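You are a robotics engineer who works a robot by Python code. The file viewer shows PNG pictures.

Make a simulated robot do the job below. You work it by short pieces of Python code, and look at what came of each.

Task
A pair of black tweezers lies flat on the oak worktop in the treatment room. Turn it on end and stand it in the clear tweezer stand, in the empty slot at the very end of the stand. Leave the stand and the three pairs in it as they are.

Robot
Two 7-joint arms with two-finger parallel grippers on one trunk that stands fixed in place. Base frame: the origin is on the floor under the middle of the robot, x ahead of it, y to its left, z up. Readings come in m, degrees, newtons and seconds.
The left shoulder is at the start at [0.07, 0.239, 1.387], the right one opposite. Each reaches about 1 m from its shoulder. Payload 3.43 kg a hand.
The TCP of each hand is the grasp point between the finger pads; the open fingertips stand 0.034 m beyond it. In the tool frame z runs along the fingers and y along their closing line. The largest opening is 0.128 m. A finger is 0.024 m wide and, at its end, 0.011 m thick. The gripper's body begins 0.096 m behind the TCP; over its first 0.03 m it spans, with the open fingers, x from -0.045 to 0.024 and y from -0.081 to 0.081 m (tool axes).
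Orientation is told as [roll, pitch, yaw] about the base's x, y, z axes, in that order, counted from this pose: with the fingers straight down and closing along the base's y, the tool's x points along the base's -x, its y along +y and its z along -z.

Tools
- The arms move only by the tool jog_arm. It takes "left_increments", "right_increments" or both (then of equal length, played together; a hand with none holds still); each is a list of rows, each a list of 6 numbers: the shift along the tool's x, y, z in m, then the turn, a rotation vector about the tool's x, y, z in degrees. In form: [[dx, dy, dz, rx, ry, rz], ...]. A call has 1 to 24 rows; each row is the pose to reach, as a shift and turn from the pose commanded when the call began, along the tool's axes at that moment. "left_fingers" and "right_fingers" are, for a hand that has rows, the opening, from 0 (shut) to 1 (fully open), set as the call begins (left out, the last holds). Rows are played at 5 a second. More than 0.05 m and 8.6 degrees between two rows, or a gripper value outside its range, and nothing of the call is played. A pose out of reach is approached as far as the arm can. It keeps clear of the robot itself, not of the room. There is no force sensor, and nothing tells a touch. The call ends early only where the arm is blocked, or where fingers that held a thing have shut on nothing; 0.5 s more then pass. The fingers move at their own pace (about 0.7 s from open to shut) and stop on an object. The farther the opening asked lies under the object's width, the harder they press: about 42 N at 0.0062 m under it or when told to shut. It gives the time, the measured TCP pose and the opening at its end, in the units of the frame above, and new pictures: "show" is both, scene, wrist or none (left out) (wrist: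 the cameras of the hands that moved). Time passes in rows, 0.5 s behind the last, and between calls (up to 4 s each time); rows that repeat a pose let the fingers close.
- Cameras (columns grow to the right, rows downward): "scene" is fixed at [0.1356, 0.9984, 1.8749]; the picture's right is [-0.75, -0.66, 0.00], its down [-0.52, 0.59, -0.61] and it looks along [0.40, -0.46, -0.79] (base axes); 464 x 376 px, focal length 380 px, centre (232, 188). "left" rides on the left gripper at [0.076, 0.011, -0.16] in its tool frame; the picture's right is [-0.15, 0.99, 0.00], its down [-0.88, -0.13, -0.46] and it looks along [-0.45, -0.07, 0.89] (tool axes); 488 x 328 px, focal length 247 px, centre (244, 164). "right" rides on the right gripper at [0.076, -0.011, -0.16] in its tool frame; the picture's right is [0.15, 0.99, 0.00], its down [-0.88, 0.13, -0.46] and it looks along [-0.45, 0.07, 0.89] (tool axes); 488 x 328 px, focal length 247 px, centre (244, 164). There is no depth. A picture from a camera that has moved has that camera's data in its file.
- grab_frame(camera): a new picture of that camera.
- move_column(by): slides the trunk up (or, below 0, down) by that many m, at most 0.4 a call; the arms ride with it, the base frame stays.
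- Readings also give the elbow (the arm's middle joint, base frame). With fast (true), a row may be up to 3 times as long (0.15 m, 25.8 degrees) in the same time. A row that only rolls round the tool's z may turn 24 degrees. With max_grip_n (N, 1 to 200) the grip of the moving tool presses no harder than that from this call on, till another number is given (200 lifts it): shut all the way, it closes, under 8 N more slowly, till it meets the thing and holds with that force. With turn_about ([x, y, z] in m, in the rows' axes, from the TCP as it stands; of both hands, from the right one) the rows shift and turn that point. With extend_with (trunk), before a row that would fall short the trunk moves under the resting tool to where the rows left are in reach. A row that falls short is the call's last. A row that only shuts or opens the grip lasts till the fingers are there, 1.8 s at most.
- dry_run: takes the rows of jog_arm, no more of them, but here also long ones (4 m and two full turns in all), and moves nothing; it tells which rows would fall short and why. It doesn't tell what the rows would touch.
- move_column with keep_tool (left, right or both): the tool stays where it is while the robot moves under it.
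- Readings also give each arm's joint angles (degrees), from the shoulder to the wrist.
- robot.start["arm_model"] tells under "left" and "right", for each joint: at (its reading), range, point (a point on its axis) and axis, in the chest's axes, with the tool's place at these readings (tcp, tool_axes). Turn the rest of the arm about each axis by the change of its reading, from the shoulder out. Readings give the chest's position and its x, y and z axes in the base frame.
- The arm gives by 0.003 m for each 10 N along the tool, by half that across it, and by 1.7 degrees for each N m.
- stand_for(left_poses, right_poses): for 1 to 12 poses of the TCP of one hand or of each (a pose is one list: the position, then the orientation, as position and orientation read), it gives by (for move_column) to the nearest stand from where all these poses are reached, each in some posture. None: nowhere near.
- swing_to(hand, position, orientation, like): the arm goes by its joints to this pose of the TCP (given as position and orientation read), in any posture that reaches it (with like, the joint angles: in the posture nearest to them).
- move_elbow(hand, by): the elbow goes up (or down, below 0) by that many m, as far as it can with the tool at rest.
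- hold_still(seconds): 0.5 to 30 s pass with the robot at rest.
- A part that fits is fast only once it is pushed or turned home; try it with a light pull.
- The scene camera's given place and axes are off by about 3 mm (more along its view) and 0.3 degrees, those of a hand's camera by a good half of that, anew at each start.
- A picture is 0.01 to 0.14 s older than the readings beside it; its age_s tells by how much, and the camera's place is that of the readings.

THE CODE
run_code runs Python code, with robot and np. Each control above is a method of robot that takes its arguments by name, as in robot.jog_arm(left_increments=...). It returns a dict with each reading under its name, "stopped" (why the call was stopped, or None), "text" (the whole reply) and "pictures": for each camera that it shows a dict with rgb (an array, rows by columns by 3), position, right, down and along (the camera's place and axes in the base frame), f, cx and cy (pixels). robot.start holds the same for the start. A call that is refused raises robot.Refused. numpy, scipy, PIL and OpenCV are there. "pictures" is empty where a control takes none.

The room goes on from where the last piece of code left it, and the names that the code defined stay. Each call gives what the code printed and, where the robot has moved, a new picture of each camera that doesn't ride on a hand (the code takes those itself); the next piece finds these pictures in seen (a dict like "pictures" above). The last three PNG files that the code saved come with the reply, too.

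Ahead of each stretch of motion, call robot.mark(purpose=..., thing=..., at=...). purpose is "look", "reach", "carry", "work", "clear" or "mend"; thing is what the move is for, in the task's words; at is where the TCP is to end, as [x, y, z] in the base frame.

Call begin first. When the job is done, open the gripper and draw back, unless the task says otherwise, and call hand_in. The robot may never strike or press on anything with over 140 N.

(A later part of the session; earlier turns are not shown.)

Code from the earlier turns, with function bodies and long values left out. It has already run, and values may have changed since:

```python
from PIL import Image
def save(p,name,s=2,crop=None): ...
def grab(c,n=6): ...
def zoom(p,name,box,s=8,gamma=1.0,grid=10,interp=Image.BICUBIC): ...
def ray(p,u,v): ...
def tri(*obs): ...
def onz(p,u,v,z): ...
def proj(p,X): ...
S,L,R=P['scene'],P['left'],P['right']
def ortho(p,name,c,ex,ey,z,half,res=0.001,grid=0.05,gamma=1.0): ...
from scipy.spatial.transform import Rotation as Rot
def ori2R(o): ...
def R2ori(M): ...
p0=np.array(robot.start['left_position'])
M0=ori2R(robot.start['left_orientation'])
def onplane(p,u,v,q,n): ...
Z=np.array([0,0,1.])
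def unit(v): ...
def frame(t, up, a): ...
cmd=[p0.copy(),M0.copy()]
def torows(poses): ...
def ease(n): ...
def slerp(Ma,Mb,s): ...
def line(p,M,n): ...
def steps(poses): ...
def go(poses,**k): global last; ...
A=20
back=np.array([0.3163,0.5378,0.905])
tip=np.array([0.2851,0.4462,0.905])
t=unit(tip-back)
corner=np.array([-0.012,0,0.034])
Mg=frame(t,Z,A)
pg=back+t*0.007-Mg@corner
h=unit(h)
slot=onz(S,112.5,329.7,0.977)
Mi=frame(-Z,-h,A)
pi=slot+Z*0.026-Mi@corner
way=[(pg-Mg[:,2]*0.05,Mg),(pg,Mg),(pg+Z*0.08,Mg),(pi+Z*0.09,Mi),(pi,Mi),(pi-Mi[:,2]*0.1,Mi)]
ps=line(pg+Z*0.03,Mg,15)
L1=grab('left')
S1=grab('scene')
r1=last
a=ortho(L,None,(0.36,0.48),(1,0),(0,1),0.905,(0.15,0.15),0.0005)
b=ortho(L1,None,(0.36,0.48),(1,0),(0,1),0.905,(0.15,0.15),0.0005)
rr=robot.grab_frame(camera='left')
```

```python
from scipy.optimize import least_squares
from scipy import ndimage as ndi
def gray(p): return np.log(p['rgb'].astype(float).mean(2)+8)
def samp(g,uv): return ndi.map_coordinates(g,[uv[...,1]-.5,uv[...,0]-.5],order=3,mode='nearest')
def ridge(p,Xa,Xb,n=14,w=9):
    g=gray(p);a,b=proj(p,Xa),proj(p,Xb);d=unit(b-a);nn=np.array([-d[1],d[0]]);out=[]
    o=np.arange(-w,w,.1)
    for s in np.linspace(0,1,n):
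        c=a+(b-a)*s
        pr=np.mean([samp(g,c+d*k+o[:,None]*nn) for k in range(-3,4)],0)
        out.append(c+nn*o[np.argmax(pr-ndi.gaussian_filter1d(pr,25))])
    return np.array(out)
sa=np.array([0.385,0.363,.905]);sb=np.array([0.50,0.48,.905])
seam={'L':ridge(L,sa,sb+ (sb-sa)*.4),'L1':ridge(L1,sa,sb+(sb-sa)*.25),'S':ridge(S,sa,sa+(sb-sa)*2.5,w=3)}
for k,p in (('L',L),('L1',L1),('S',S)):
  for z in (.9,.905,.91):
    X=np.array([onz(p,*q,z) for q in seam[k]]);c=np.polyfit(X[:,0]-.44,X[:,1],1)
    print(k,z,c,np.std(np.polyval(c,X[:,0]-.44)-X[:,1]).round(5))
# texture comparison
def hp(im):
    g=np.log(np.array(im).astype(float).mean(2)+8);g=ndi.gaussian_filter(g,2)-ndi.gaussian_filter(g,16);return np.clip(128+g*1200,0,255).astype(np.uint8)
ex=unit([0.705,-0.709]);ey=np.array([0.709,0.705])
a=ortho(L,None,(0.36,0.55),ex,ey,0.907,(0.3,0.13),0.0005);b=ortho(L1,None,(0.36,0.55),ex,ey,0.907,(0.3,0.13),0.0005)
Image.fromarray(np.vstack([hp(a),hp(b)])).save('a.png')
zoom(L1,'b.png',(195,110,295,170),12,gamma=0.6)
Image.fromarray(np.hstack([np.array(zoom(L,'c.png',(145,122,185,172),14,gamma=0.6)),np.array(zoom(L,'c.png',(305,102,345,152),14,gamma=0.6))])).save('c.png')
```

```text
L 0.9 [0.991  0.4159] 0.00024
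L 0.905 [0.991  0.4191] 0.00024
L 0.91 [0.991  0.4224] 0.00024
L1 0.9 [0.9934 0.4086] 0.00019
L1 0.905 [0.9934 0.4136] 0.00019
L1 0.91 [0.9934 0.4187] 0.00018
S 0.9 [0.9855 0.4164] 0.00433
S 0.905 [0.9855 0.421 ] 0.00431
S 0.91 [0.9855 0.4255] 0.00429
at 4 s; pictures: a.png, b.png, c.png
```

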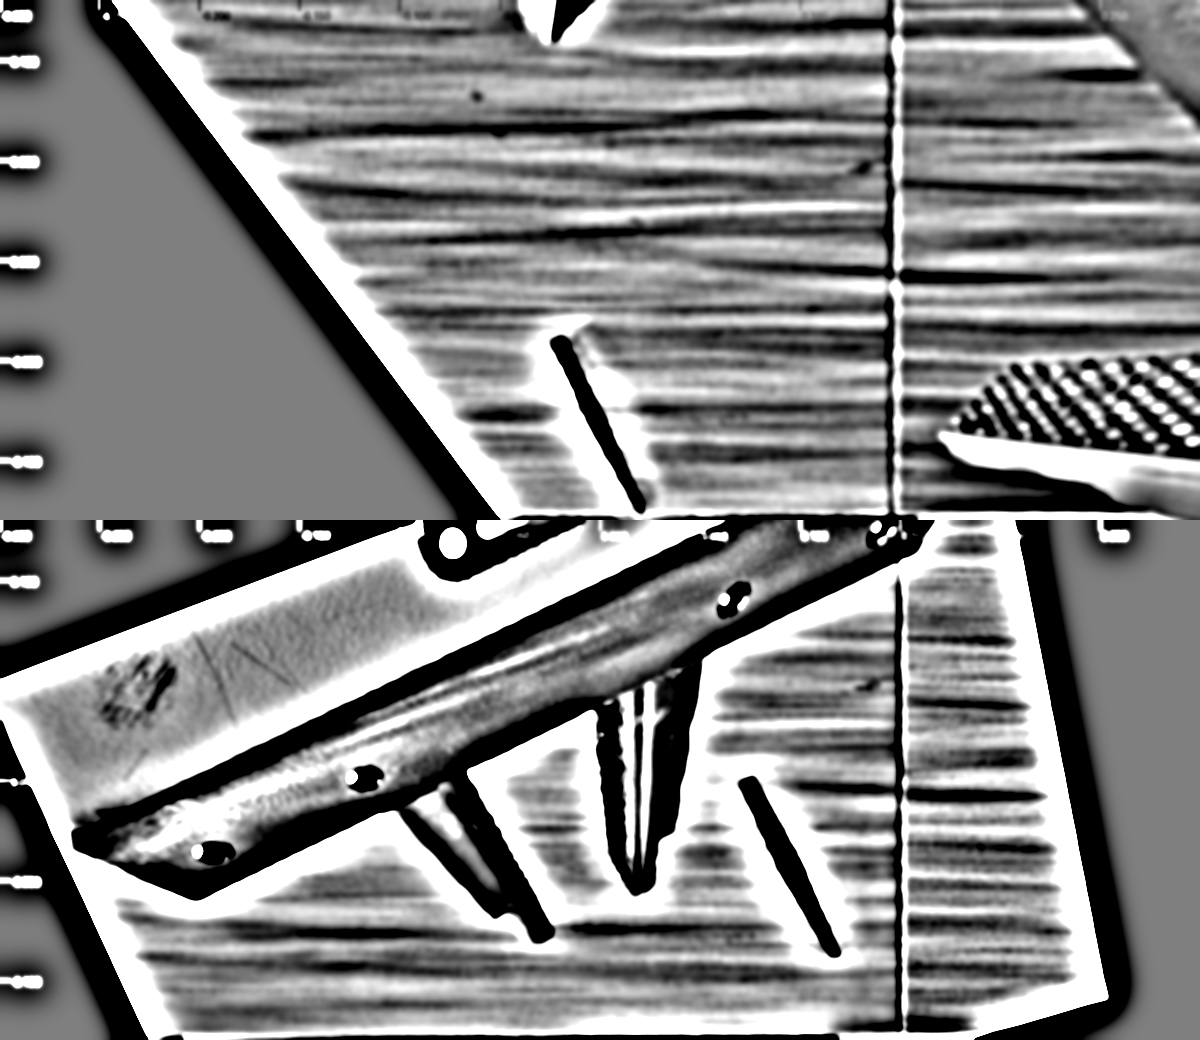

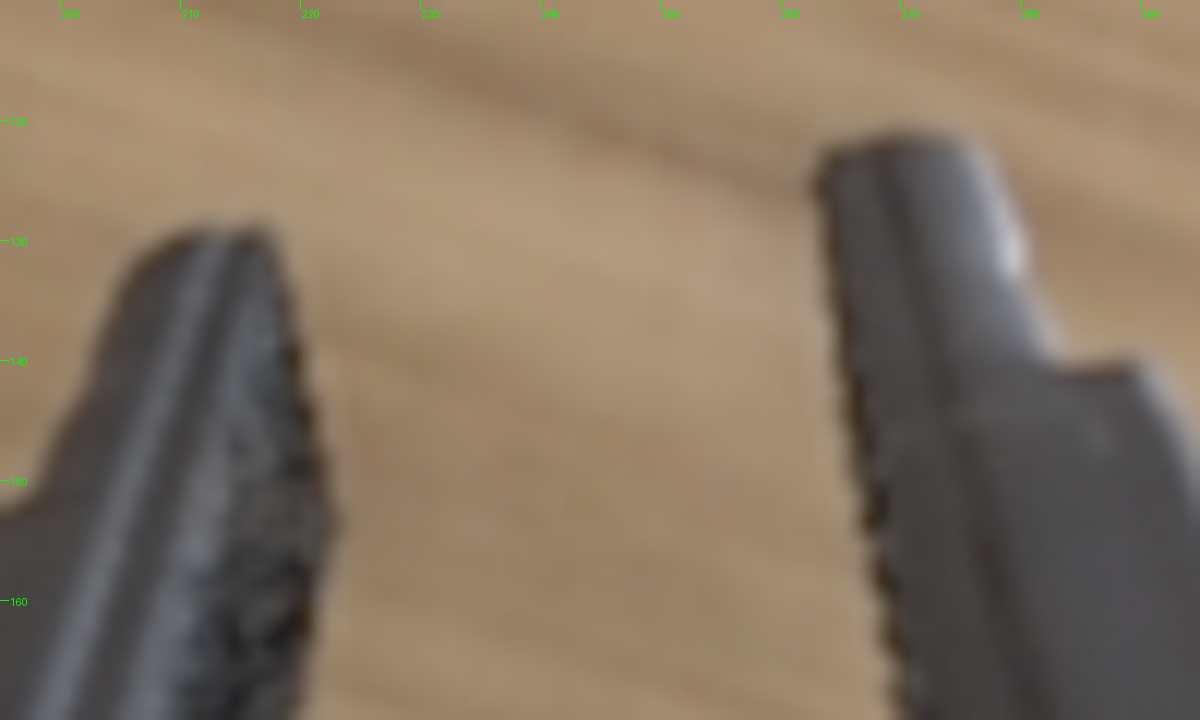

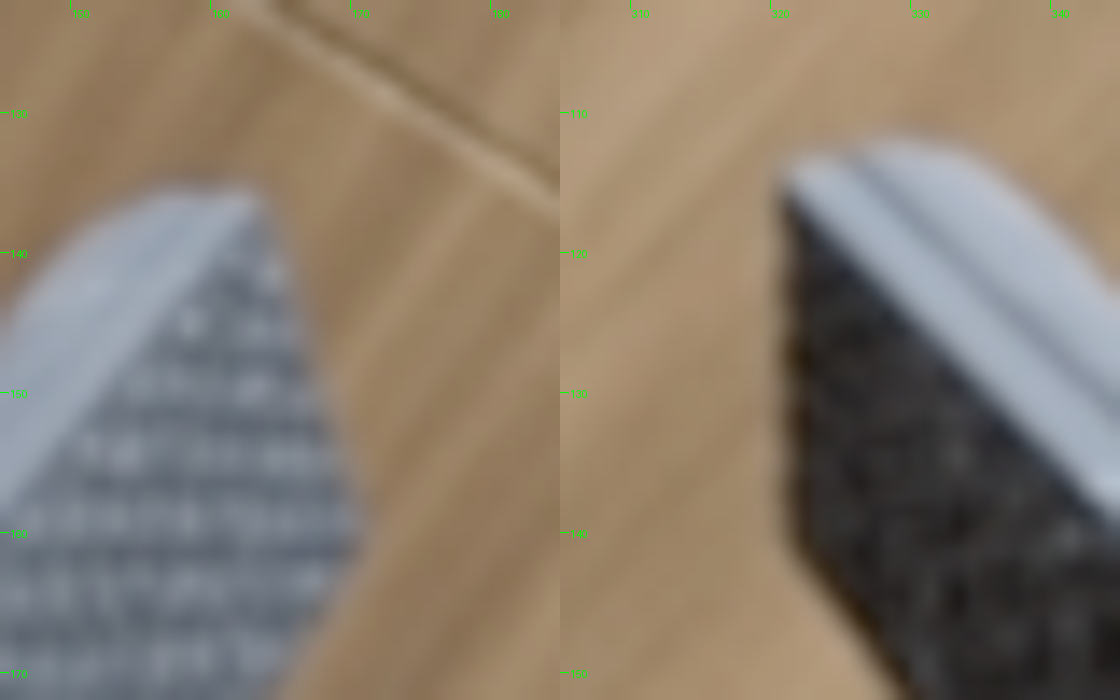

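```python
def camR(p): 
    M=np.stack([p['right'],p['down'],p['along']],1);u,_,v=np.linalg.svd(M);return u@v
def adj(p,d):
    C=camR(p);q=dict(p);q['position']=np.array(p['position'])+C@d[:3]
    C=C@Rot.from_rotvec(d[3:6]).as_matrix();q['right'],q['down'],q['along']=C.T;return q
def intool(p,pos,M):
    q=dict(p);q['position']=M.T@(p['position']-pos);q['right'],q['down'],q['along']=(M.T@camR(p)).T;return q
p1=np.array(r1['left_position']);M1=ori2R(r1['left_orientation'])
CT=intool(L,p0,M0);print(CT['position'],CT['along'],intool(L1,p1,M1)['position'],intool(L1,p1,M1)['along'])
fobs=[(1,.064,321.0,114.8),(-1,.064,321.2,140.7),(1,-.064,163.6,135.6),(-1,-.064,171.2,159.7),(1,.0178,262.9,123.2),(1,-.0178,217.4,128.8),(-1,-.0178,223.2,153.3)]
EX=np.array([*ex,0]);EY=np.array([*ey,0]);OC=np.array([0.36,0.55,0.907])
def patch(g,p,c,hx,hy,res=.0005):
    A,B=np.meshgrid(np.arange(-hx,hx,res),np.arange(-hy,hy,res))
    v=samp(g,proj(p,c+A[...,None]*EX+B[...,None]*EY));v=ndi.gaussian_filter(v,1.5)
    D=np.stack([A*0+1,A,B,A*A,B*B,A*B],-1).reshape(-1,6);v=v.ravel();v=v-D@np.linalg.lstsq(D,v,rcond=None)[0]
    return v/np.linalg.norm(v)
from scipy.optimize import minimize
def match(pa,pb,x,y,two,hx=.015,hy=.015,x0=(0,0)):
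    ga,gb=ndi.spline_filter(gray(pa)),ndi.spline_filter(gray(pb));c=OC+x*EX+y*EY
    va=patch(ga,pa,c,hx,hy)
    f=lambda d:-va@patch(gb,pb,c+(d[0] if two else x0[0])*1e-3*EX+d[1]*1e-3*EY,hx,hy)
    s=minimize(f,x0,method='Nelder-Mead',options=dict(initial_simplex=np.array(x0)+np.array([[0,0],[1,0],[0,1.]]),xatol=.02,fatol=1e-5))
    d=s.x if two else np.array([x0[0],s.x[1]])
    return proj(pa,c),proj(pb,c+d[0]*1e-3*EX+d[1]*1e-3*EY),two,-s.fun,d
def samp(g,uv): return ndi.map_coordinates(g,[uv[...,1]-.5,uv[...,0]-.5],order=3,mode='nearest',prefilter=False)
V={'L':L,'L1':L1,'S':S};MT=[]
for x,y,two in [(.148,-.10,1),(.148,-.03,1),(.148,0,1),(.148,.03,1),(.14,.05,1),(.148,.07,1),(.19,0,0),(.19,.04,0),(.1,.03,0),(-.04,-.10,0),(-.055,-.075,0),(.06,-.10,0)]:
    m=match(L,L1,x,y,two,x0=(2,1));print(x,y,m[3].round(3),m[4]);MT.append(('L','L1',*m))
for x,y,two in [(.148,0,1),(.148,.05,1),(.148,.1,1),(.148,.15,1),(-.06,.08,1),(-.1,0,0),(-.2,.1,0),(-.2,.25,0),(.07,.2,0),(.05,0,0)]:
    m=match(L,S,x,y,two,.025,.025);print(x,y,m[3].round(3),m[4]);MT.append(('L','S',*m))
def bundle():
    names=[k for k in V if k!='S']
    def cams(x):
        c={'S':adj(S,x[6:12])}
        for i,k in enumerate(names): c[k]=adj(adj(V[k],x[15+6*i:21+6*i]),x[:6])
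        return c
    def res(x):
        r=[x[:3]/[.0017,.0017,.0025],x[3:6]/.003,x[6:9]/[.003,.003,.005],x[9:12]/.005,[(x[13]-.011)/.001,(x[14]-.0335)/.0007]]
        for i in range(len(names)): r+= [x[15+6*i:18+6*i]/.0003,x[18+6*i:21+6*i]/.001]
        ct=adj(CT,x[:6]);c=cams(x)
        for s,y,u,v in fobs: r.append((proj(ct,[s*x[13],y,x[14]])-[u,v])/.4)
        for a,b,ua,ub,two,q,_ in MT:
            if q<.7: continue
            d=onz(c[a],*ua,x[12])-onz(c[b],*ub,x[12]);sg=.0008 if 'S' in (a,b) else .0003
            r.append([d@EY/sg]+([d@EX/sg/1.5] if two else []))
        return np.concatenate(r)
    x=np.zeros(15+6*len(names));x[12:15]=.905,.011,.0335
    s=least_squares(res,x,x_scale=.001,loss='soft_l1');sd=np.sqrt(np.diag(np.linalg.inv(s.jac.T@s.jac)))
    print('cost',s.cost,'\nleft',s.x[:6],'\nscene',s.x[6:12],'\nz,hw,ft',s.x[12:15],'sd',sd[12],'\n',s.x[15:])
    return s.x,cams(s.x)
X,C=bundle()
print(onz(C['L1'],147.5,165.8,X[12]+.002),onz(C['L1'],127.8,66.5,X[12]+.005))
```

```text
[ 0.0758  0.0102 -0.1601] [-0.4507 -0.0679  0.8901] [ 0.0766  0.0107 -0.1608] [-0.4512 -0.069   0.8897]
0.148 -0.1 0.91 [3.975  0.1378]
0.148 -0.03 0.91 [4.0128 0.8159]
0.148 0 0.84 [4.5931 0.7666]
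0.148 0.03 0.887 [4.1962 1.1398]
0.14 0.05 0.813 [4.312  1.7476]
0.148 0.07 0.844 [3.9764 1.3362]
0.19 0 0.988 [2.     1.0307]
0.19 0.04 0.937 [2.     1.1725]
0.1 0.03 0.984 [2.     1.2399]
-0.04 -0.1 0.98 [2.     0.2151]
-0.055 -0.075 0.163 [ 2.     -1.5912]
0.06 -0.1 0.978 [2.     0.1886]
0.148 0 0.407 [-0.0365  6.2721]
0.148 0.05 0.542 [0.0846 0.6128]
0.148 0.1 0.538 [-1.0378 -0.2377]
0.148 0.15 0.496 [ 0.0827 -0.3844]
-0.06 0.08 0.975 [-0.5405 -0.5148]
-0.1 0 0.957 [ 0.     -0.4503]
-0.2 0.1 0.82 [ 0.     -0.7571]
-0.2 0.25 0.95 [ 0.     -1.7883]
0.07 0.2 0.94 [ 0.     -0.6532]
0.05 0 0.945 [0.     0.1106]
cost 13.097271637312996 
left [ 0.0025  0.0016  0.0028  0.0023 -0.0001 -0.0074] 
scene [ 0.0003  0.0004  0.0044 -0.0002 -0.0012 -0.0026] 
z,hw,ft [0.9079 0.011  0.033 ] sd 0.0017571454746057114 
 [-0.0001 -0.0001 -0.0001  0.0007 -0.0005 -0.     -0.0001  0.0002  0.0001 -0.0004 -0.0002 -0.    ]
[0.4082 0.5015 0.9099] [0.3779 0.4118 0.9129]
at 4 s; pictures: none, as the robot has not moved
```

```python
ZT=X[12]
back=onz(C['L1'],147.5,165.8,ZT+.002);tip=onz(C['L1'],127.8,66.5,ZT+.004);back[2]=tip[2]=ZT;t=unit(tip-back)
Mg=frame(t,Z,A);pg=back+t*0.007-Mg@corner
robot.mark(purpose='reach',thing='black tweezers',at=pg.tolist())
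ps=line(pg+Z*0.015,Mg,7);print(steps(ps))
go(ps)
L2=grab('left');r2=last
save(L2,'a.png',2.5)
zoom(L2,'b.png',(195,35,295,175),7,gamma=0.6)
```

```text
(np.float64(0.021194883324977116), np.float64(0.09522687716423281))
stopped None t 6.0 
cmd [0.4061 0.4952 0.959 ] [ 0.    20.    71.638] 
meas [0.4043, 0.4938, 0.9599] [-0.2, 20.0, 71.4] grip 0.0355 
joints [15.7, 79.5, -38.2, 104.4, 94.9, -71.2, 86.6] elbow [0.1216, 0.6564, 1.2978]
at 6 s; pictures: scene, a.png, b.png
```

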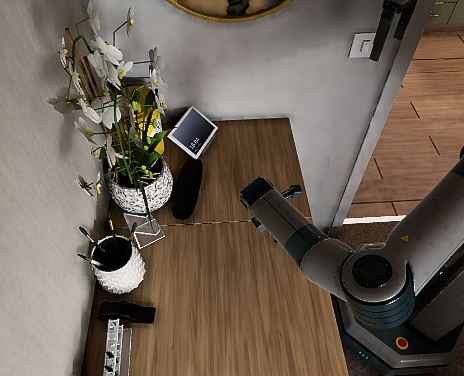

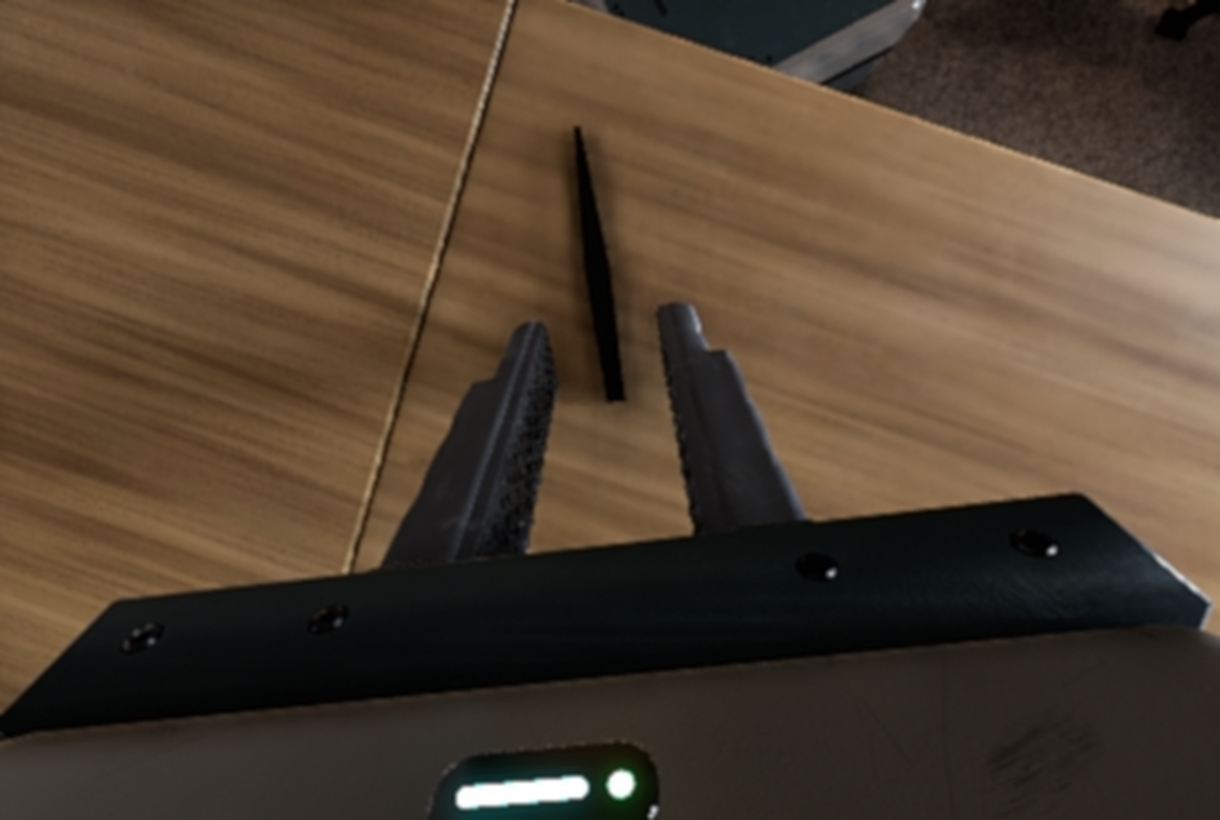

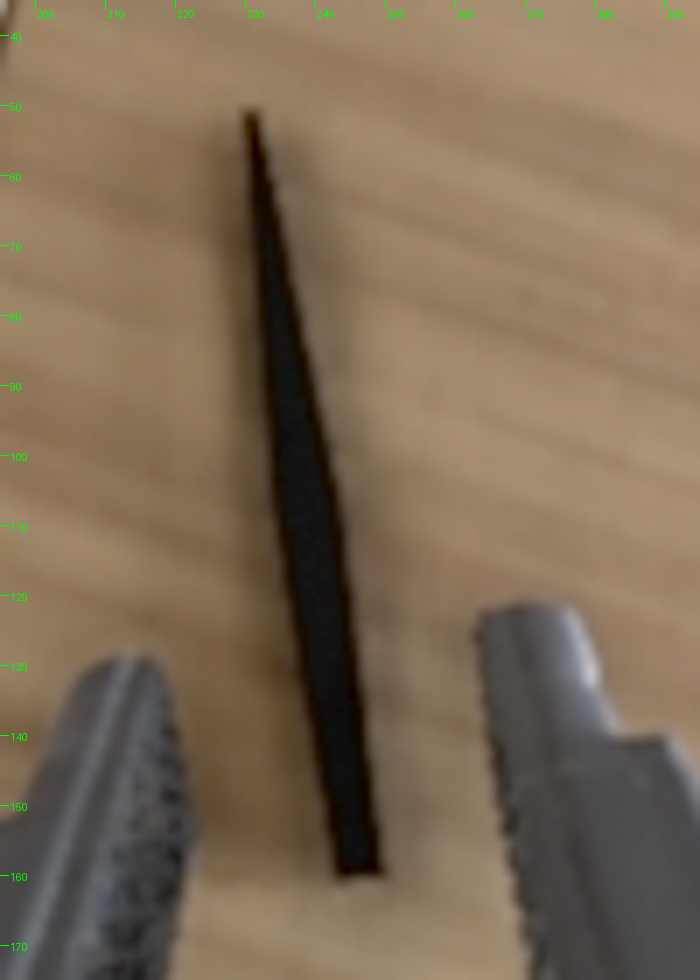

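```python
V['L2']=L2
for x,y,two in [(.148,-.11,1),(.148,-.03,1),(.148,0,1),(.148,.03,1),(.19,-.05,0),(.19,0,0),(-.04,-.10,0),(.06,-.10,0)]:
    m=match(L1,L2,x,y,two,.012,.012,x0=(0,0));print(x,y,m[3].round(3),m[4]);MT.append(('L1','L2',*m))
for x,y,two in [(.148,-.03,1),(.148,0,1),(.148,.03,1),(.22,0,0),(.25,.03,0)]:
    m=match(L,L2,x,y,two,.012,.012,x0=(2,1));print(x,y,m[3].round(3),m[4]);MT.append(('L','L2',*m))
X,C=bundle()
print('back',tri((C['L1'],147.5,165.8),(C['L2'],246.2,160.1)))
print('tip top',tri((C['L1'],126.7,66.0),(C['L2'],230.8,50.6)),'low',tri((C['L1'],129,67.0),(C['L2'],230.8,52)))
def widths(p,back,t,z):
    g=p['rgb'].astype(float).mean(2);g=ndi.spline_filter(g);n=np.cross(Z,t);o=np.arange(-.009,.009,.00005);out=[]
    for s in (.003,.007,.012,.02,.03,.04,.05,.06,.07,.08,.09):
        c=back+t*s;c[2]=z
        pr=np.mean([samp(g,proj(p,c+t*k+o[:,None]*n)) for k in(-.001,0,.001)],0)
        bg=np.interp(o,[o[0],o[-1]],[pr[:30].mean(),pr[-30:].mean()]);i=np.where(pr<bg*.5)[0]
        out.append([s,o[i[0]],o[i[-1]],o[i[-1]]-o[i[0]]])
    return np.array(out)*1000
print(np.hstack([widths(C['L2'],back,t,X[12]),widths(C['L1'],back,t,X[12])]).round(1))
```

```text
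0.148 -0.11 0.105 [8.6471 0.1027]
0.148 -0.03 0.145 [11.2231  3.4215]
0.148 0 0.915 [-2.9594 -0.0309]
0.148 0.03 0.934 [-2.8555 -0.0475]
0.19 -0.05 0.938 [ 0.     -0.1562]
0.19 0 0.986 [ 0.     -0.3012]
-0.04 -0.1 0.858 [0.    0.025]
0.06 -0.1 0.969 [ 0.     -0.0574]
0.148 -0.03 0.891 [0.9558 0.4864]
0.148 0 0.788 [1.7021 0.3161]
0.148 0.03 0.809 [1.3208 0.7418]
0.22 0 0.969 [2.     0.4458]
0.25 0.03 0.956 [2.     0.7625]
cost 17.62076802645671 
left [ 0.0024  0.0019  0.0028  0.0039  0.0004 -0.0074] 
scene [ 0.0004  0.0005  0.0057 -0.0005 -0.0005 -0.0021] 
z,hw,ft [0.9085 0.011  0.0331] sd 0.001485002141250998 
 [-0.0001 -0.0002 -0.      0.0013 -0.0007  0.0003  0.0001  0.0001  0.0001 -0.0004  0.0005  0.0001 -0.0004  0.     -0.0001 -0.0001 -0.0006 -0.0005]
back (array([0.4065, 0.5019, 0.9126]), [0.0001, 0.0001])
tip top (array([0.3773, 0.4123, 0.9155]), [0.0001, 0.0001]) low (array([0.3776, 0.4116, 0.9103]), [0.0001, 0.0001])
[[ 3.  -5.1  2.   7.1  3.  -3.9  3.9  7.8]
 [ 7.  -5.1  2.2  7.3  7.  -4.1  4.1  8.2]
 [12.  -5.3  2.5  7.8 12.  -4.4  4.4  8.7]
 [20.  -5.3  2.8  8.1 20.  -4.6  4.7  9.3]
 [30.  -5.5  3.2  8.6 30.  -4.9  5.4 10.2]
 [40.  -5.6  3.5  9.  40.  -5.1  5.9 11. ]
 [50.  -5.6  3.6  9.2 50.  -5.2  6.1 11.3]
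 [60.  -4.7  4.6  9.3 60.  -4.5  5.5 10. ]
 [70.  -4.   4.5  8.5 70.  -3.6  4.7  8.2]
 [80.  -3.4  4.   7.4 80.  -2.8  4.2  7. ]
 [90.  -2.5  1.   3.5 90.  -2.   3.6  5.6]]
at 6 s; pictures: none, as the robot has not moved
```

```python
tg=cmd[0]-Z*0.016-t*0.002
robot.mark(purpose='reach',thing='black tweezers',at=tg.tolist())
go(line(tg,Mg,4),left_fingers=0.16,max_grip_n=14)
L3=grab('left');r3=last
zoom(L3,'b.png',(195,30,295,175),7,gamma=0.6)
```

```text
stopped None t 7.6 
cmd [0.4067 0.4971 0.943 ] [ 0.    20.    71.638] 
meas [0.4053, 0.4952, 0.9456] [0.1, 20.1, 71.5] grip 0.0208 
joints [15.4, 78.2, -38.7, 102.7, 94.2, -71.0, 85.4] elbow [0.1216, 0.654, 1.2899]
at 8 s; pictures: scene, b.png
```

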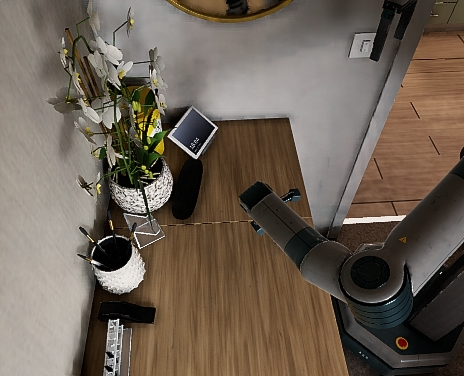

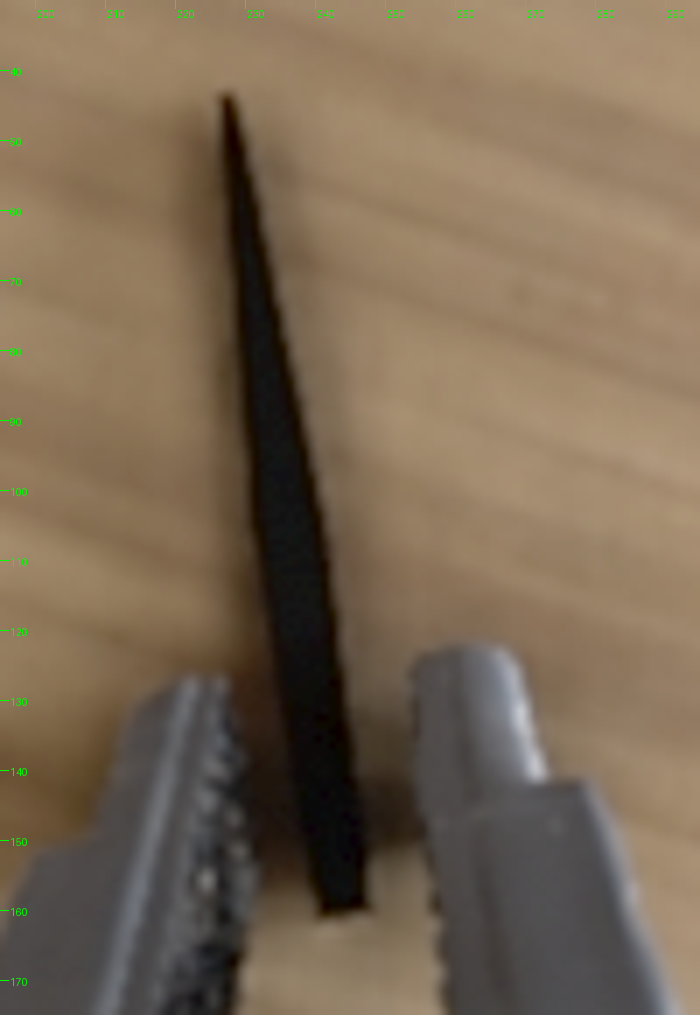

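```python
go([(cmd[0]+Z*0.0005,Mg)],left_fingers=0.0,max_grip_n=14)
L4=grab('left');r4=last
zoom(L4,'b.png',(195,30,295,175),7,gamma=0.6)
```

```text
stopped None t 9.0 
cmd [0.4067 0.4971 0.9435] [-0.    20.    71.638] 
meas [0.4041, 0.4969, 0.9465] [0.1, 20.0, 71.5] grip 0.0079 
joints [15.5, 78.1, -38.7, 102.6, 94.1, -71.1, 85.5] elbow [0.1242, 0.6547, 1.2914]
at 9 s; pictures: scene, b.png
```

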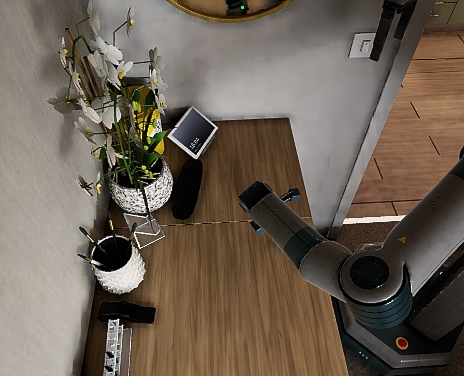

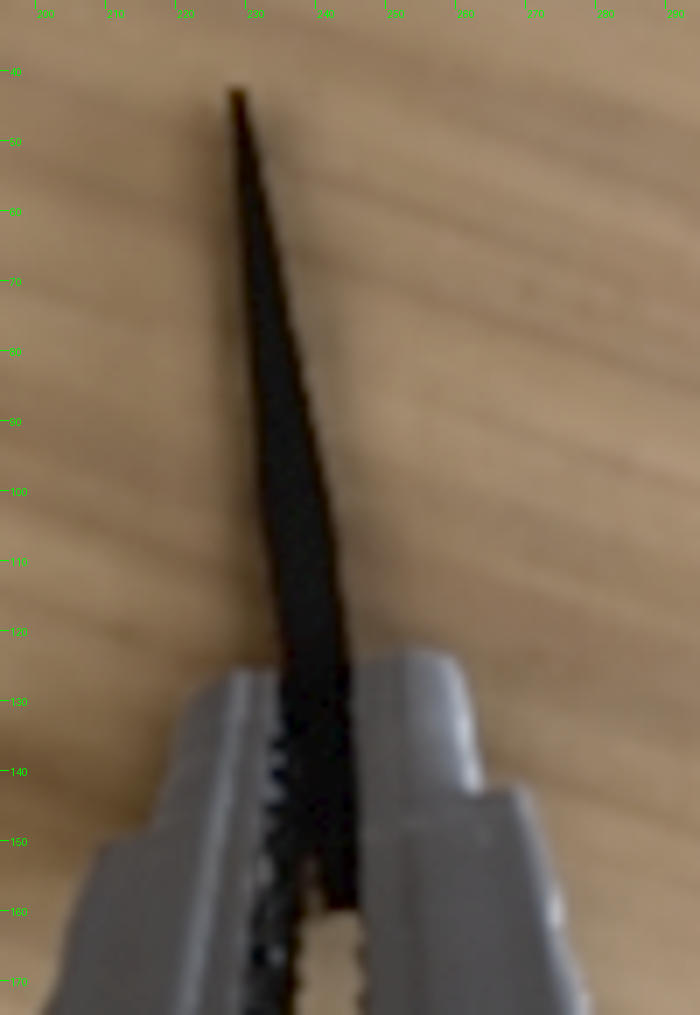

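```python
robot.mark(purpose='carry',thing='black tweezers',at=pi.tolist())
s=ease(6);b0=cmd[0].copy();dirn=unit([0.05,0.3,0])
go([(b0+Z*0.05*k+dirn*0.015*k*k,Mg) for k in s])
L5=grab('left');r5=last
Image.fromarray(np.hstack([np.array(zoom(p,'b.png',(195,30,295,175),6,gamma=0.6)) for p in (L4,L5)])).save('b.png')
```

```text
stopped None t 10.8 
cmd [0.4092 0.5119 0.9935] [-0.    20.    71.638] 
meas [0.4078, 0.5109, 0.9951] [0.1, 20.0, 71.5] grip 0.0079 
joints [17.1, 82.5, -36.5, 104.2, 98.6, -74.0, 85.0] elbow [0.1136, 0.6629, 1.321]
at 11 s; pictures: scene, b.png
```

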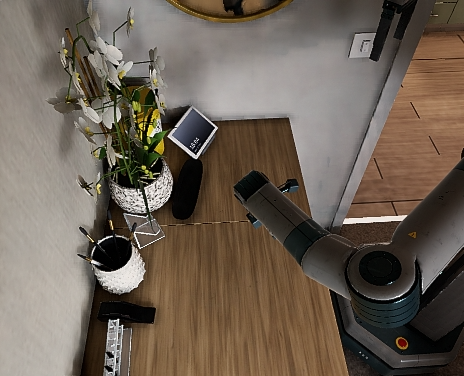

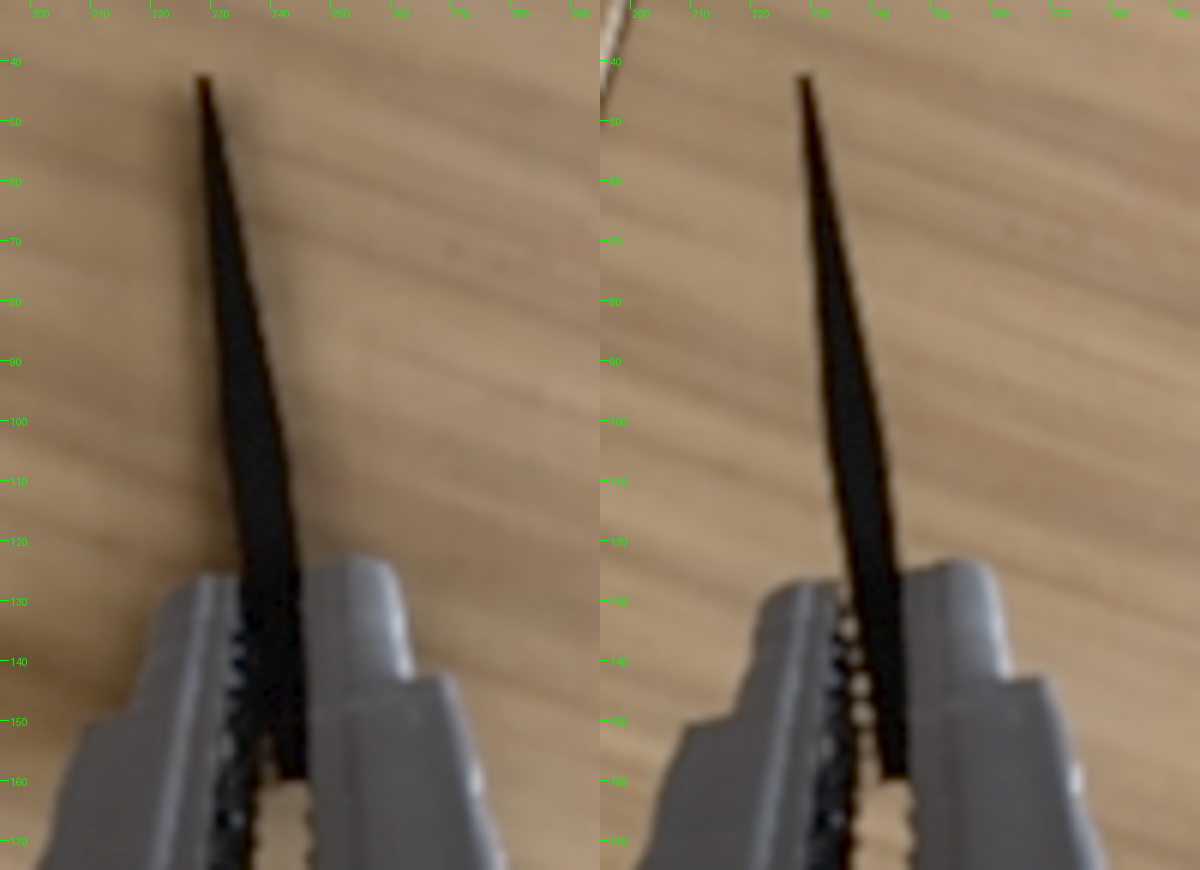

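```python
sv=np.cross(Z,h)
slot=onz(C['S'],112.5,329.7,0.981);print(slot,sv)
Mv=Rot.from_rotvec(Mi[:,1]*np.radians(28)).as_matrix()@Mi;print(R2ori(Mv))
pv=slot-h*0.075-sv*0.035+Z*0.14
b0=cmd[0].copy();Mb=cmd[1].copy()
ps=[(b0+(pv-b0)*k+Z*0.10*k*(1-k),slerp(Mb,Mv,k)) for k in ease(17)]
print(steps(ps));d=robot.dry_run(left_increments=torows(ps))['text'];print(d)
if 'every row' in d:
    go(ps)
    L6=grab('left');S6=grab('scene');r6=last
    save(L6,'a.png',2.5)
    Image.fromarray(L6['rgb'][::-1,::-1]).resize((1220,820),Image.LANCZOS).save('a.png')
    print(proj(adj(L6,X[:6]),slot))
    zoom(L6,'b.png',(220,10,420,140),6)
```

```text
[0.5266 0.9679 0.981 ] [-0.7229  0.6909  0.    ]
[  0.     -42.      46.2964]
(np.float64(0.036031811726803566), np.float64(5.860766602700806))
every row is in reach
stopped None t 14.6 
cmd [0.5001 0.8895 1.121 ] [  0.     -42.      46.2964] 
meas [0.5009, 0.8886, 1.121] [0.1, -42.0, 46.1] grip 0.0079 
joints [17.5, 96.0, -40.1, 81.7, 62.3, -37.5, 56.8] elbow [0.0884, 0.6694, 1.4178]
[267.9304  69.541 ]
at 15 s; pictures: scene, a.png, b.png
```

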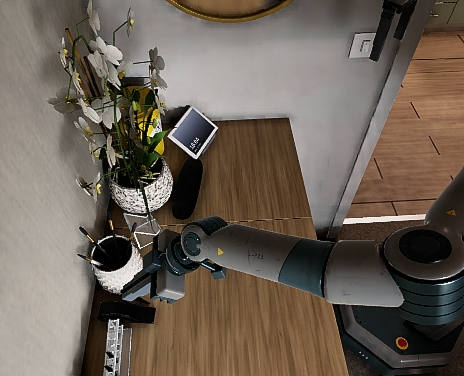

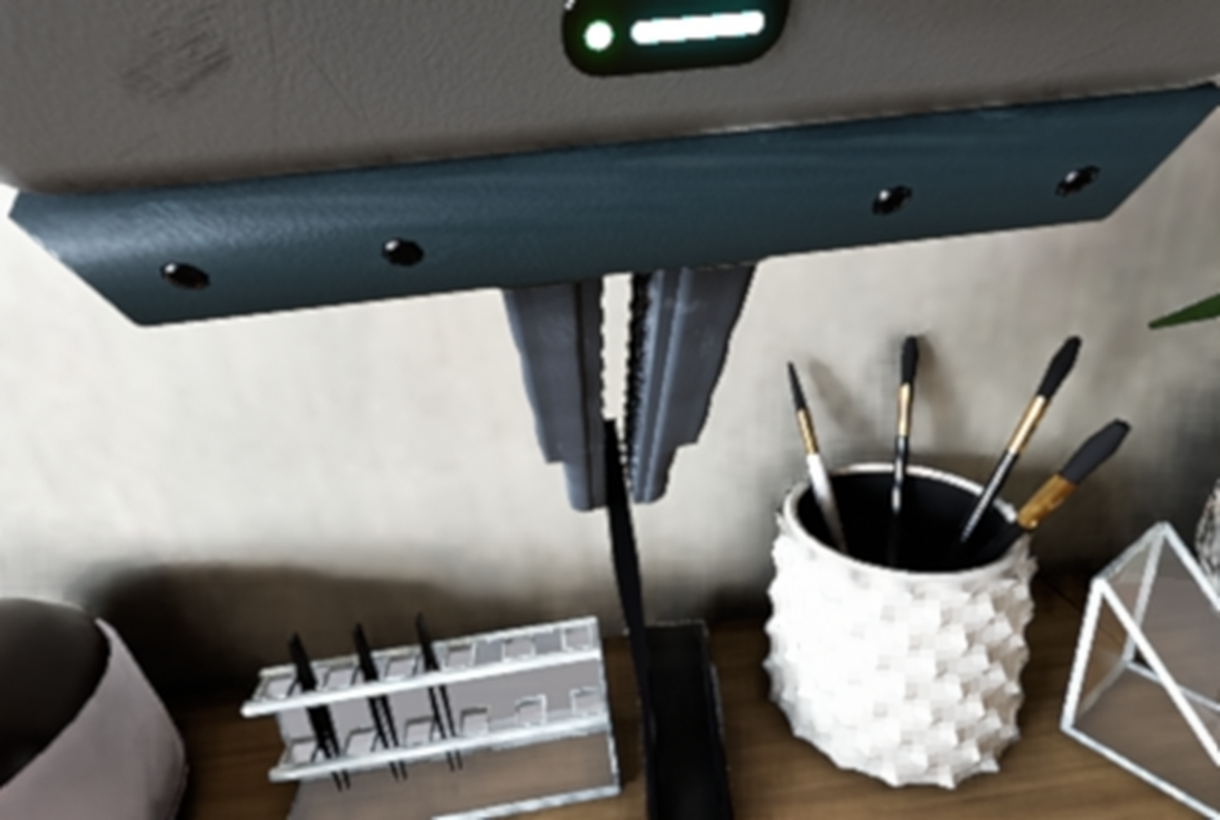

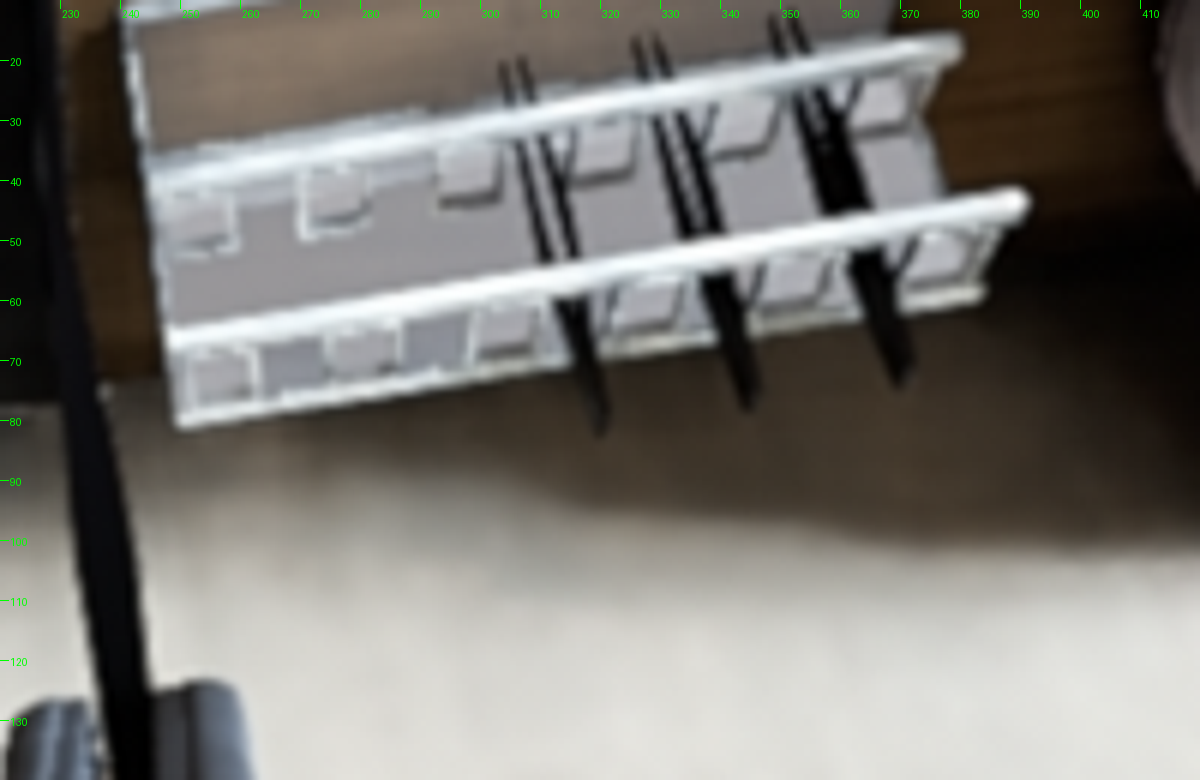

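```python
c6=adj(L6,X[:6]);cS=C['S']
print('top front',tri((c6,247.5,66.5),(cS,118.8,319.3)))
print('top back',tri((c6,249.3,81.7),(cS,109,319.3)))
print('mid front',tri((c6,244.5,40),(cS,123,325.2)))
print('base front',tri((c6,240,10.5),(cS,131.7,328.3)))
ims=[np.array(ortho(p,None,slot+sv*0.04,-sv[:2],h[:2],0.981,(0.08,0.025),0.000125,0.005,gamma=1.6)) for p in (c6,cS)]
Image.fromarray(np.vstack(ims)).save('a.png')
zoom(L6,'b.png',(205,10,305,170),6,gamma=0.45)
zoom(S6,'c.png',(100,270,170,345),12,gamma=0.5)
```

```text
top front (array([0.5348, 0.9431, 0.9827]), [0.0007, 0.0007])
top back (array([0.5498, 0.9584, 0.9868]), [0.0005, 0.0005])
mid front (array([0.5341, 0.943 , 0.9424]), [0.0009, 0.0009])
base front (array([0.5251, 0.9319, 0.9105]), [0.0007, 0.0007])
at 15 s; pictures: a.png, b.png, c.png
```

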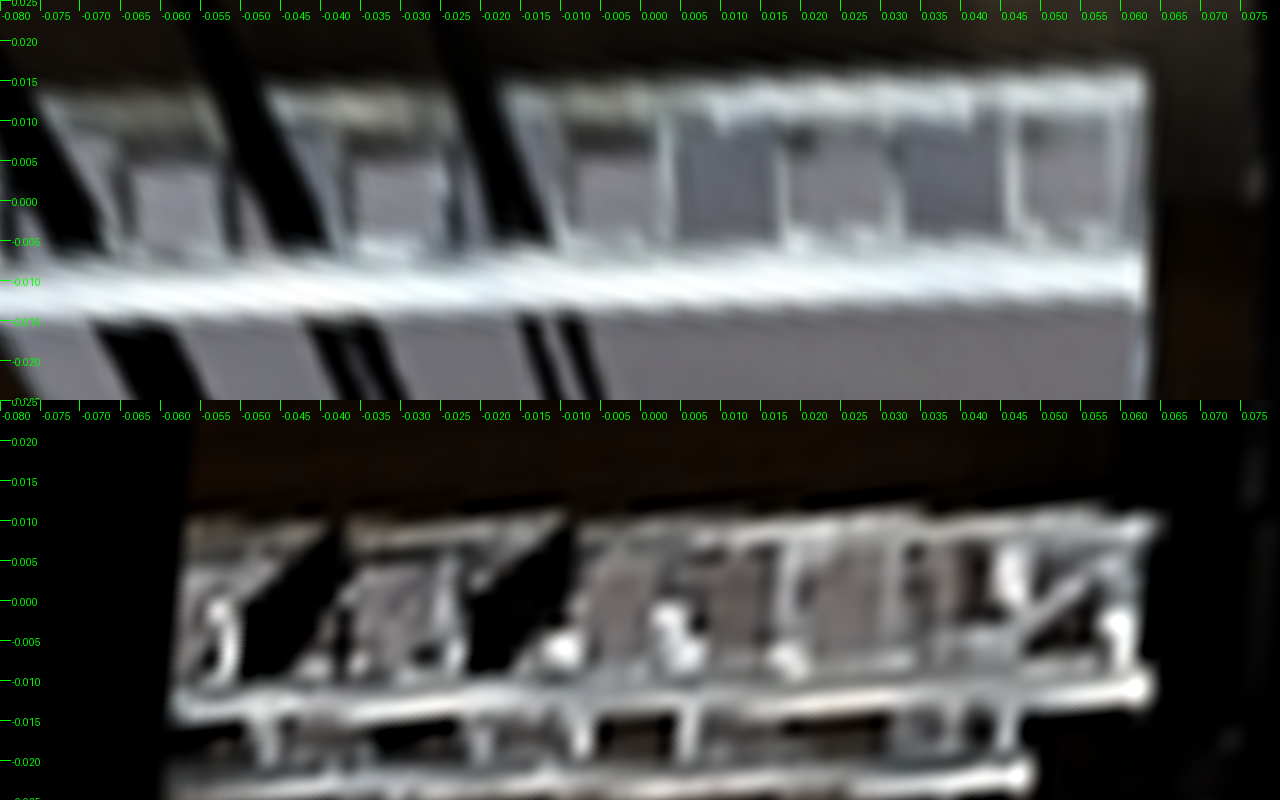

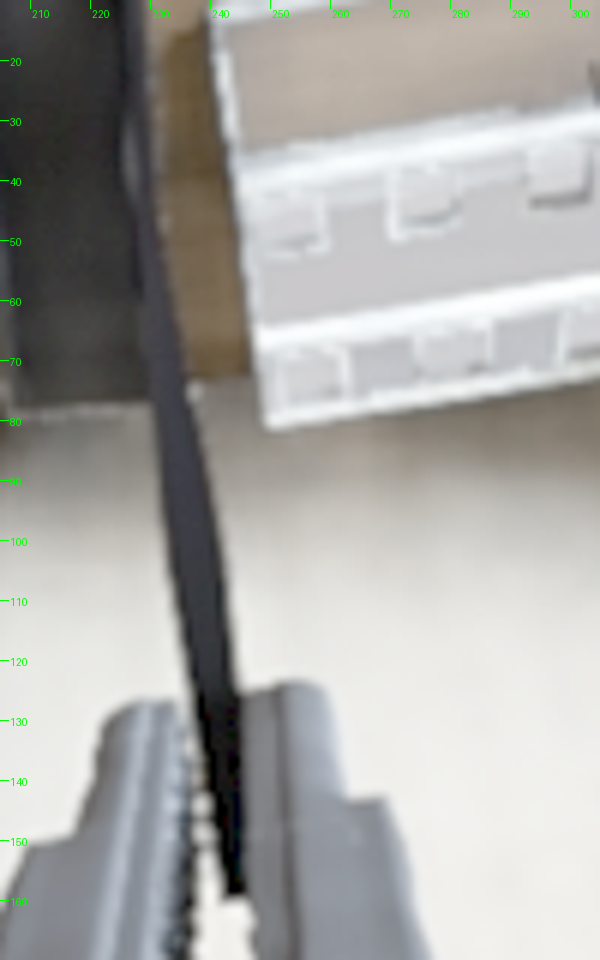

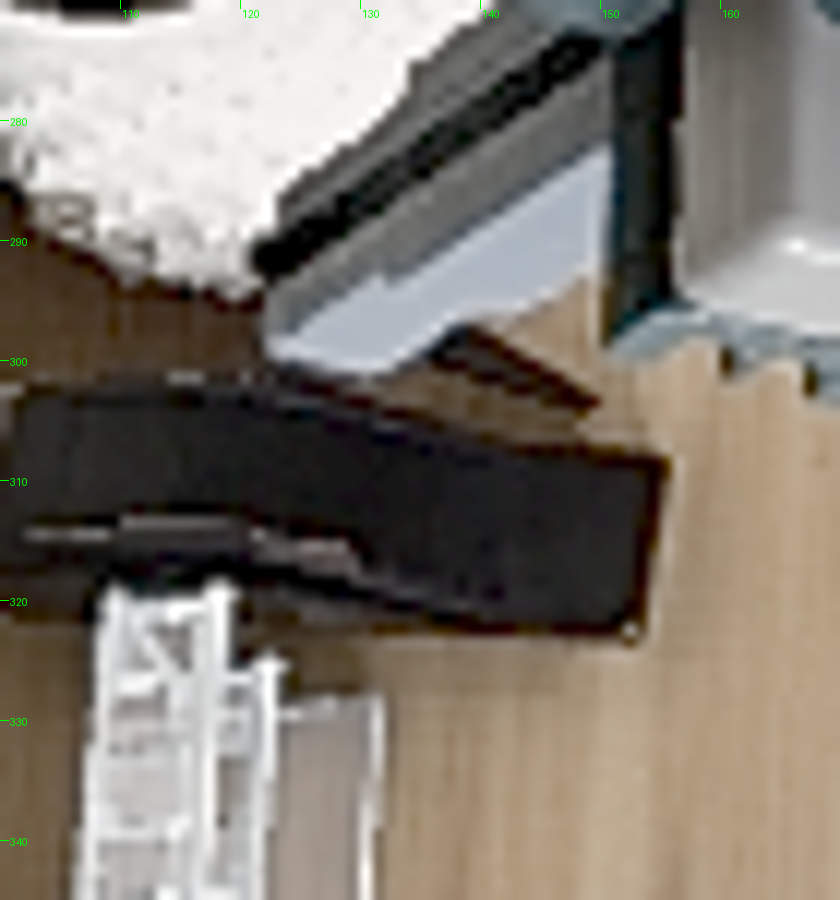

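```python
def pose(r): return np.array(r['left_position']),ori2R(r['left_orientation'])
ct=adj(CT,X[:6])
upT=Mg.T@Z   # up at the grasp, in tool axes
tipT=onplane(ct,228.7,42.6,upT*(0.9155-0.946),upT)-upT*0.0025
backT=onplane(ct,243.2,159.7,upT*(0.9126-0.946),upT)
print(tipT,backT,np.linalg.norm(tipT-backT))
p6,M6=pose(r6);print('scene tip predicted',proj(cS,p6+M6@tipT),'seen 149.7,303.7')
x,e=tri((c6,228.7,43.3),(cS,149.9,303.7));print(M6.T@(x-p6),e)
slotc=slot+sv*0.0012-h*0.0012;slotc[2]=0.985
h2=Rot.from_euler('z',1.0,degrees=True).apply(h)
Mi=frame(-Z,-h2,A);ax=Mi@unit(tipT-backT);Mi=Rot.from_rotvec(np.cross(ax,-Z)).as_matrix()@Mi
print(R2ori(Mi),Mi@unit(tipT-backT))
ph=slotc+Z*0.008-Mi@tipT;print(slotc,ph)
print('low finger corner over the tip',(Mi@(np.array([.012,0,.034])-tipT)))
b0=cmd[0]+cmd[1]@tipT;Mb=cmd[1].copy();e0=slotc+Z*0.008
ps=[]
for k in ease(9):
    M=slerp(Mb,Mi,k);q=b0+(e0-b0)*k+Z*0.025*k*(1-k);ps.append((q-M@tipT,M));print(q,ps[-1][0])
print(steps(ps),robot.dry_run(left_increments=torows(ps+[(ph-Z*0.08,Mi)]))['text'])
```

```text
[ 0.0707 -0.001   0.0608] [-0.0175 -0.002   0.0292] 0.09373012274290383
scene tip predicted [147.8028 303.1475] seen 149.7,303.7
[0.0731 0.0009 0.0562] [0.0006, 0.0006]
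[ -1.9445 -70.234   49.125 ] [-0.  0. -1.]
[0.5249 0.9678 0.985 ] [0.5009 0.9446 1.0801]
low finger corner over the tip [-0.0049 -0.0028  0.0643]
[0.4937 0.8833 1.0281] [0.5001 0.8914 1.1208]
[0.4967 0.8913 1.0268] [0.5001 0.8964 1.1198]
[0.501  0.903  1.0241] [0.5001 0.9037 1.1174]
[0.5061 0.9168 1.0198] [0.5001 0.9123 1.1127]
[0.5115 0.9313 1.0139] [0.5002 0.9214 1.1059]
[0.5166 0.9451 1.007 ] [0.5004 0.9302 1.0976]
[0.5209 0.9568 1.0002] [0.5006 0.9376 1.0892]
[0.5238 0.9648 0.995 ] [0.5008 0.9427 1.0827]
[0.5249 0.9678 0.993 ] [0.5009 0.9446 1.0801]
(np.float64(0.012034525099571628), np.float64(4.693111640400579)) every row is in reach
at 15 s; pictures: scene
```

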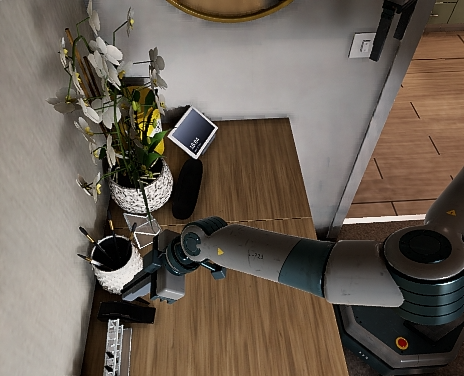

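```python
backT[1]=-0.0002;tipT=tipT+upT*0.001
Mi=frame(-Z,-h2,A);ax=Mi@unit(tipT-backT);Mi=Rot.from_rotvec(np.cross(ax,-Z)).as_matrix()@Mi
b0=cmd[0]+cmd[1]@tipT;Mb=cmd[1].copy();e0=slotc+Z*0.007
ps=[]
for k in ease(9):
    M=slerp(Mb,Mi,k);q=b0+(e0-b0)*k+Z*0.03*k*(1-k);ps.append((q-M@tipT,M))
robot.mark(purpose='carry',thing='black tweezers',at=(ps[-1][0]-Z*0.069).tolist())
go(ps)
L7=grab('left');S7=grab('scene');r7=last;c7=adj(L7,X[:6]);p7,M7=pose(r7)
print('tip',p7+M7@tipT,proj(cS,p7+M7@tipT),'slot',proj(c7,slotc),proj(cS,slotc))
Image.fromarray(L7['rgb'][::-1,::-1]).resize((1220,820),Image.LANCZOS).save('a.png')
zoom(L7,'b.png',(180,0,310,80),9,gamma=1.2)
zoom(S7,'c.png',(80,295,150,365),14,gamma=0.7)
```

```text
stopped None t 16.8 
cmd [0.5022 0.9435 1.0788] [  1.4154 -70.8503  45.9628] 
meas [0.502, 0.9423, 1.08] [1.8, -70.7, 45.5] grip 0.0079 
joints [19.9, 89.3, -58.5, 76.4, -16.0, -32.7, 130.3] elbow [0.0973, 0.6664, 1.36]
tip [0.5245 0.9665 0.9932] [112.2281 328.167 ] slot [227.5568  35.3956] [112.5429 329.6291]
at 17 s; pictures: scene, a.png, b.png, c.png
```

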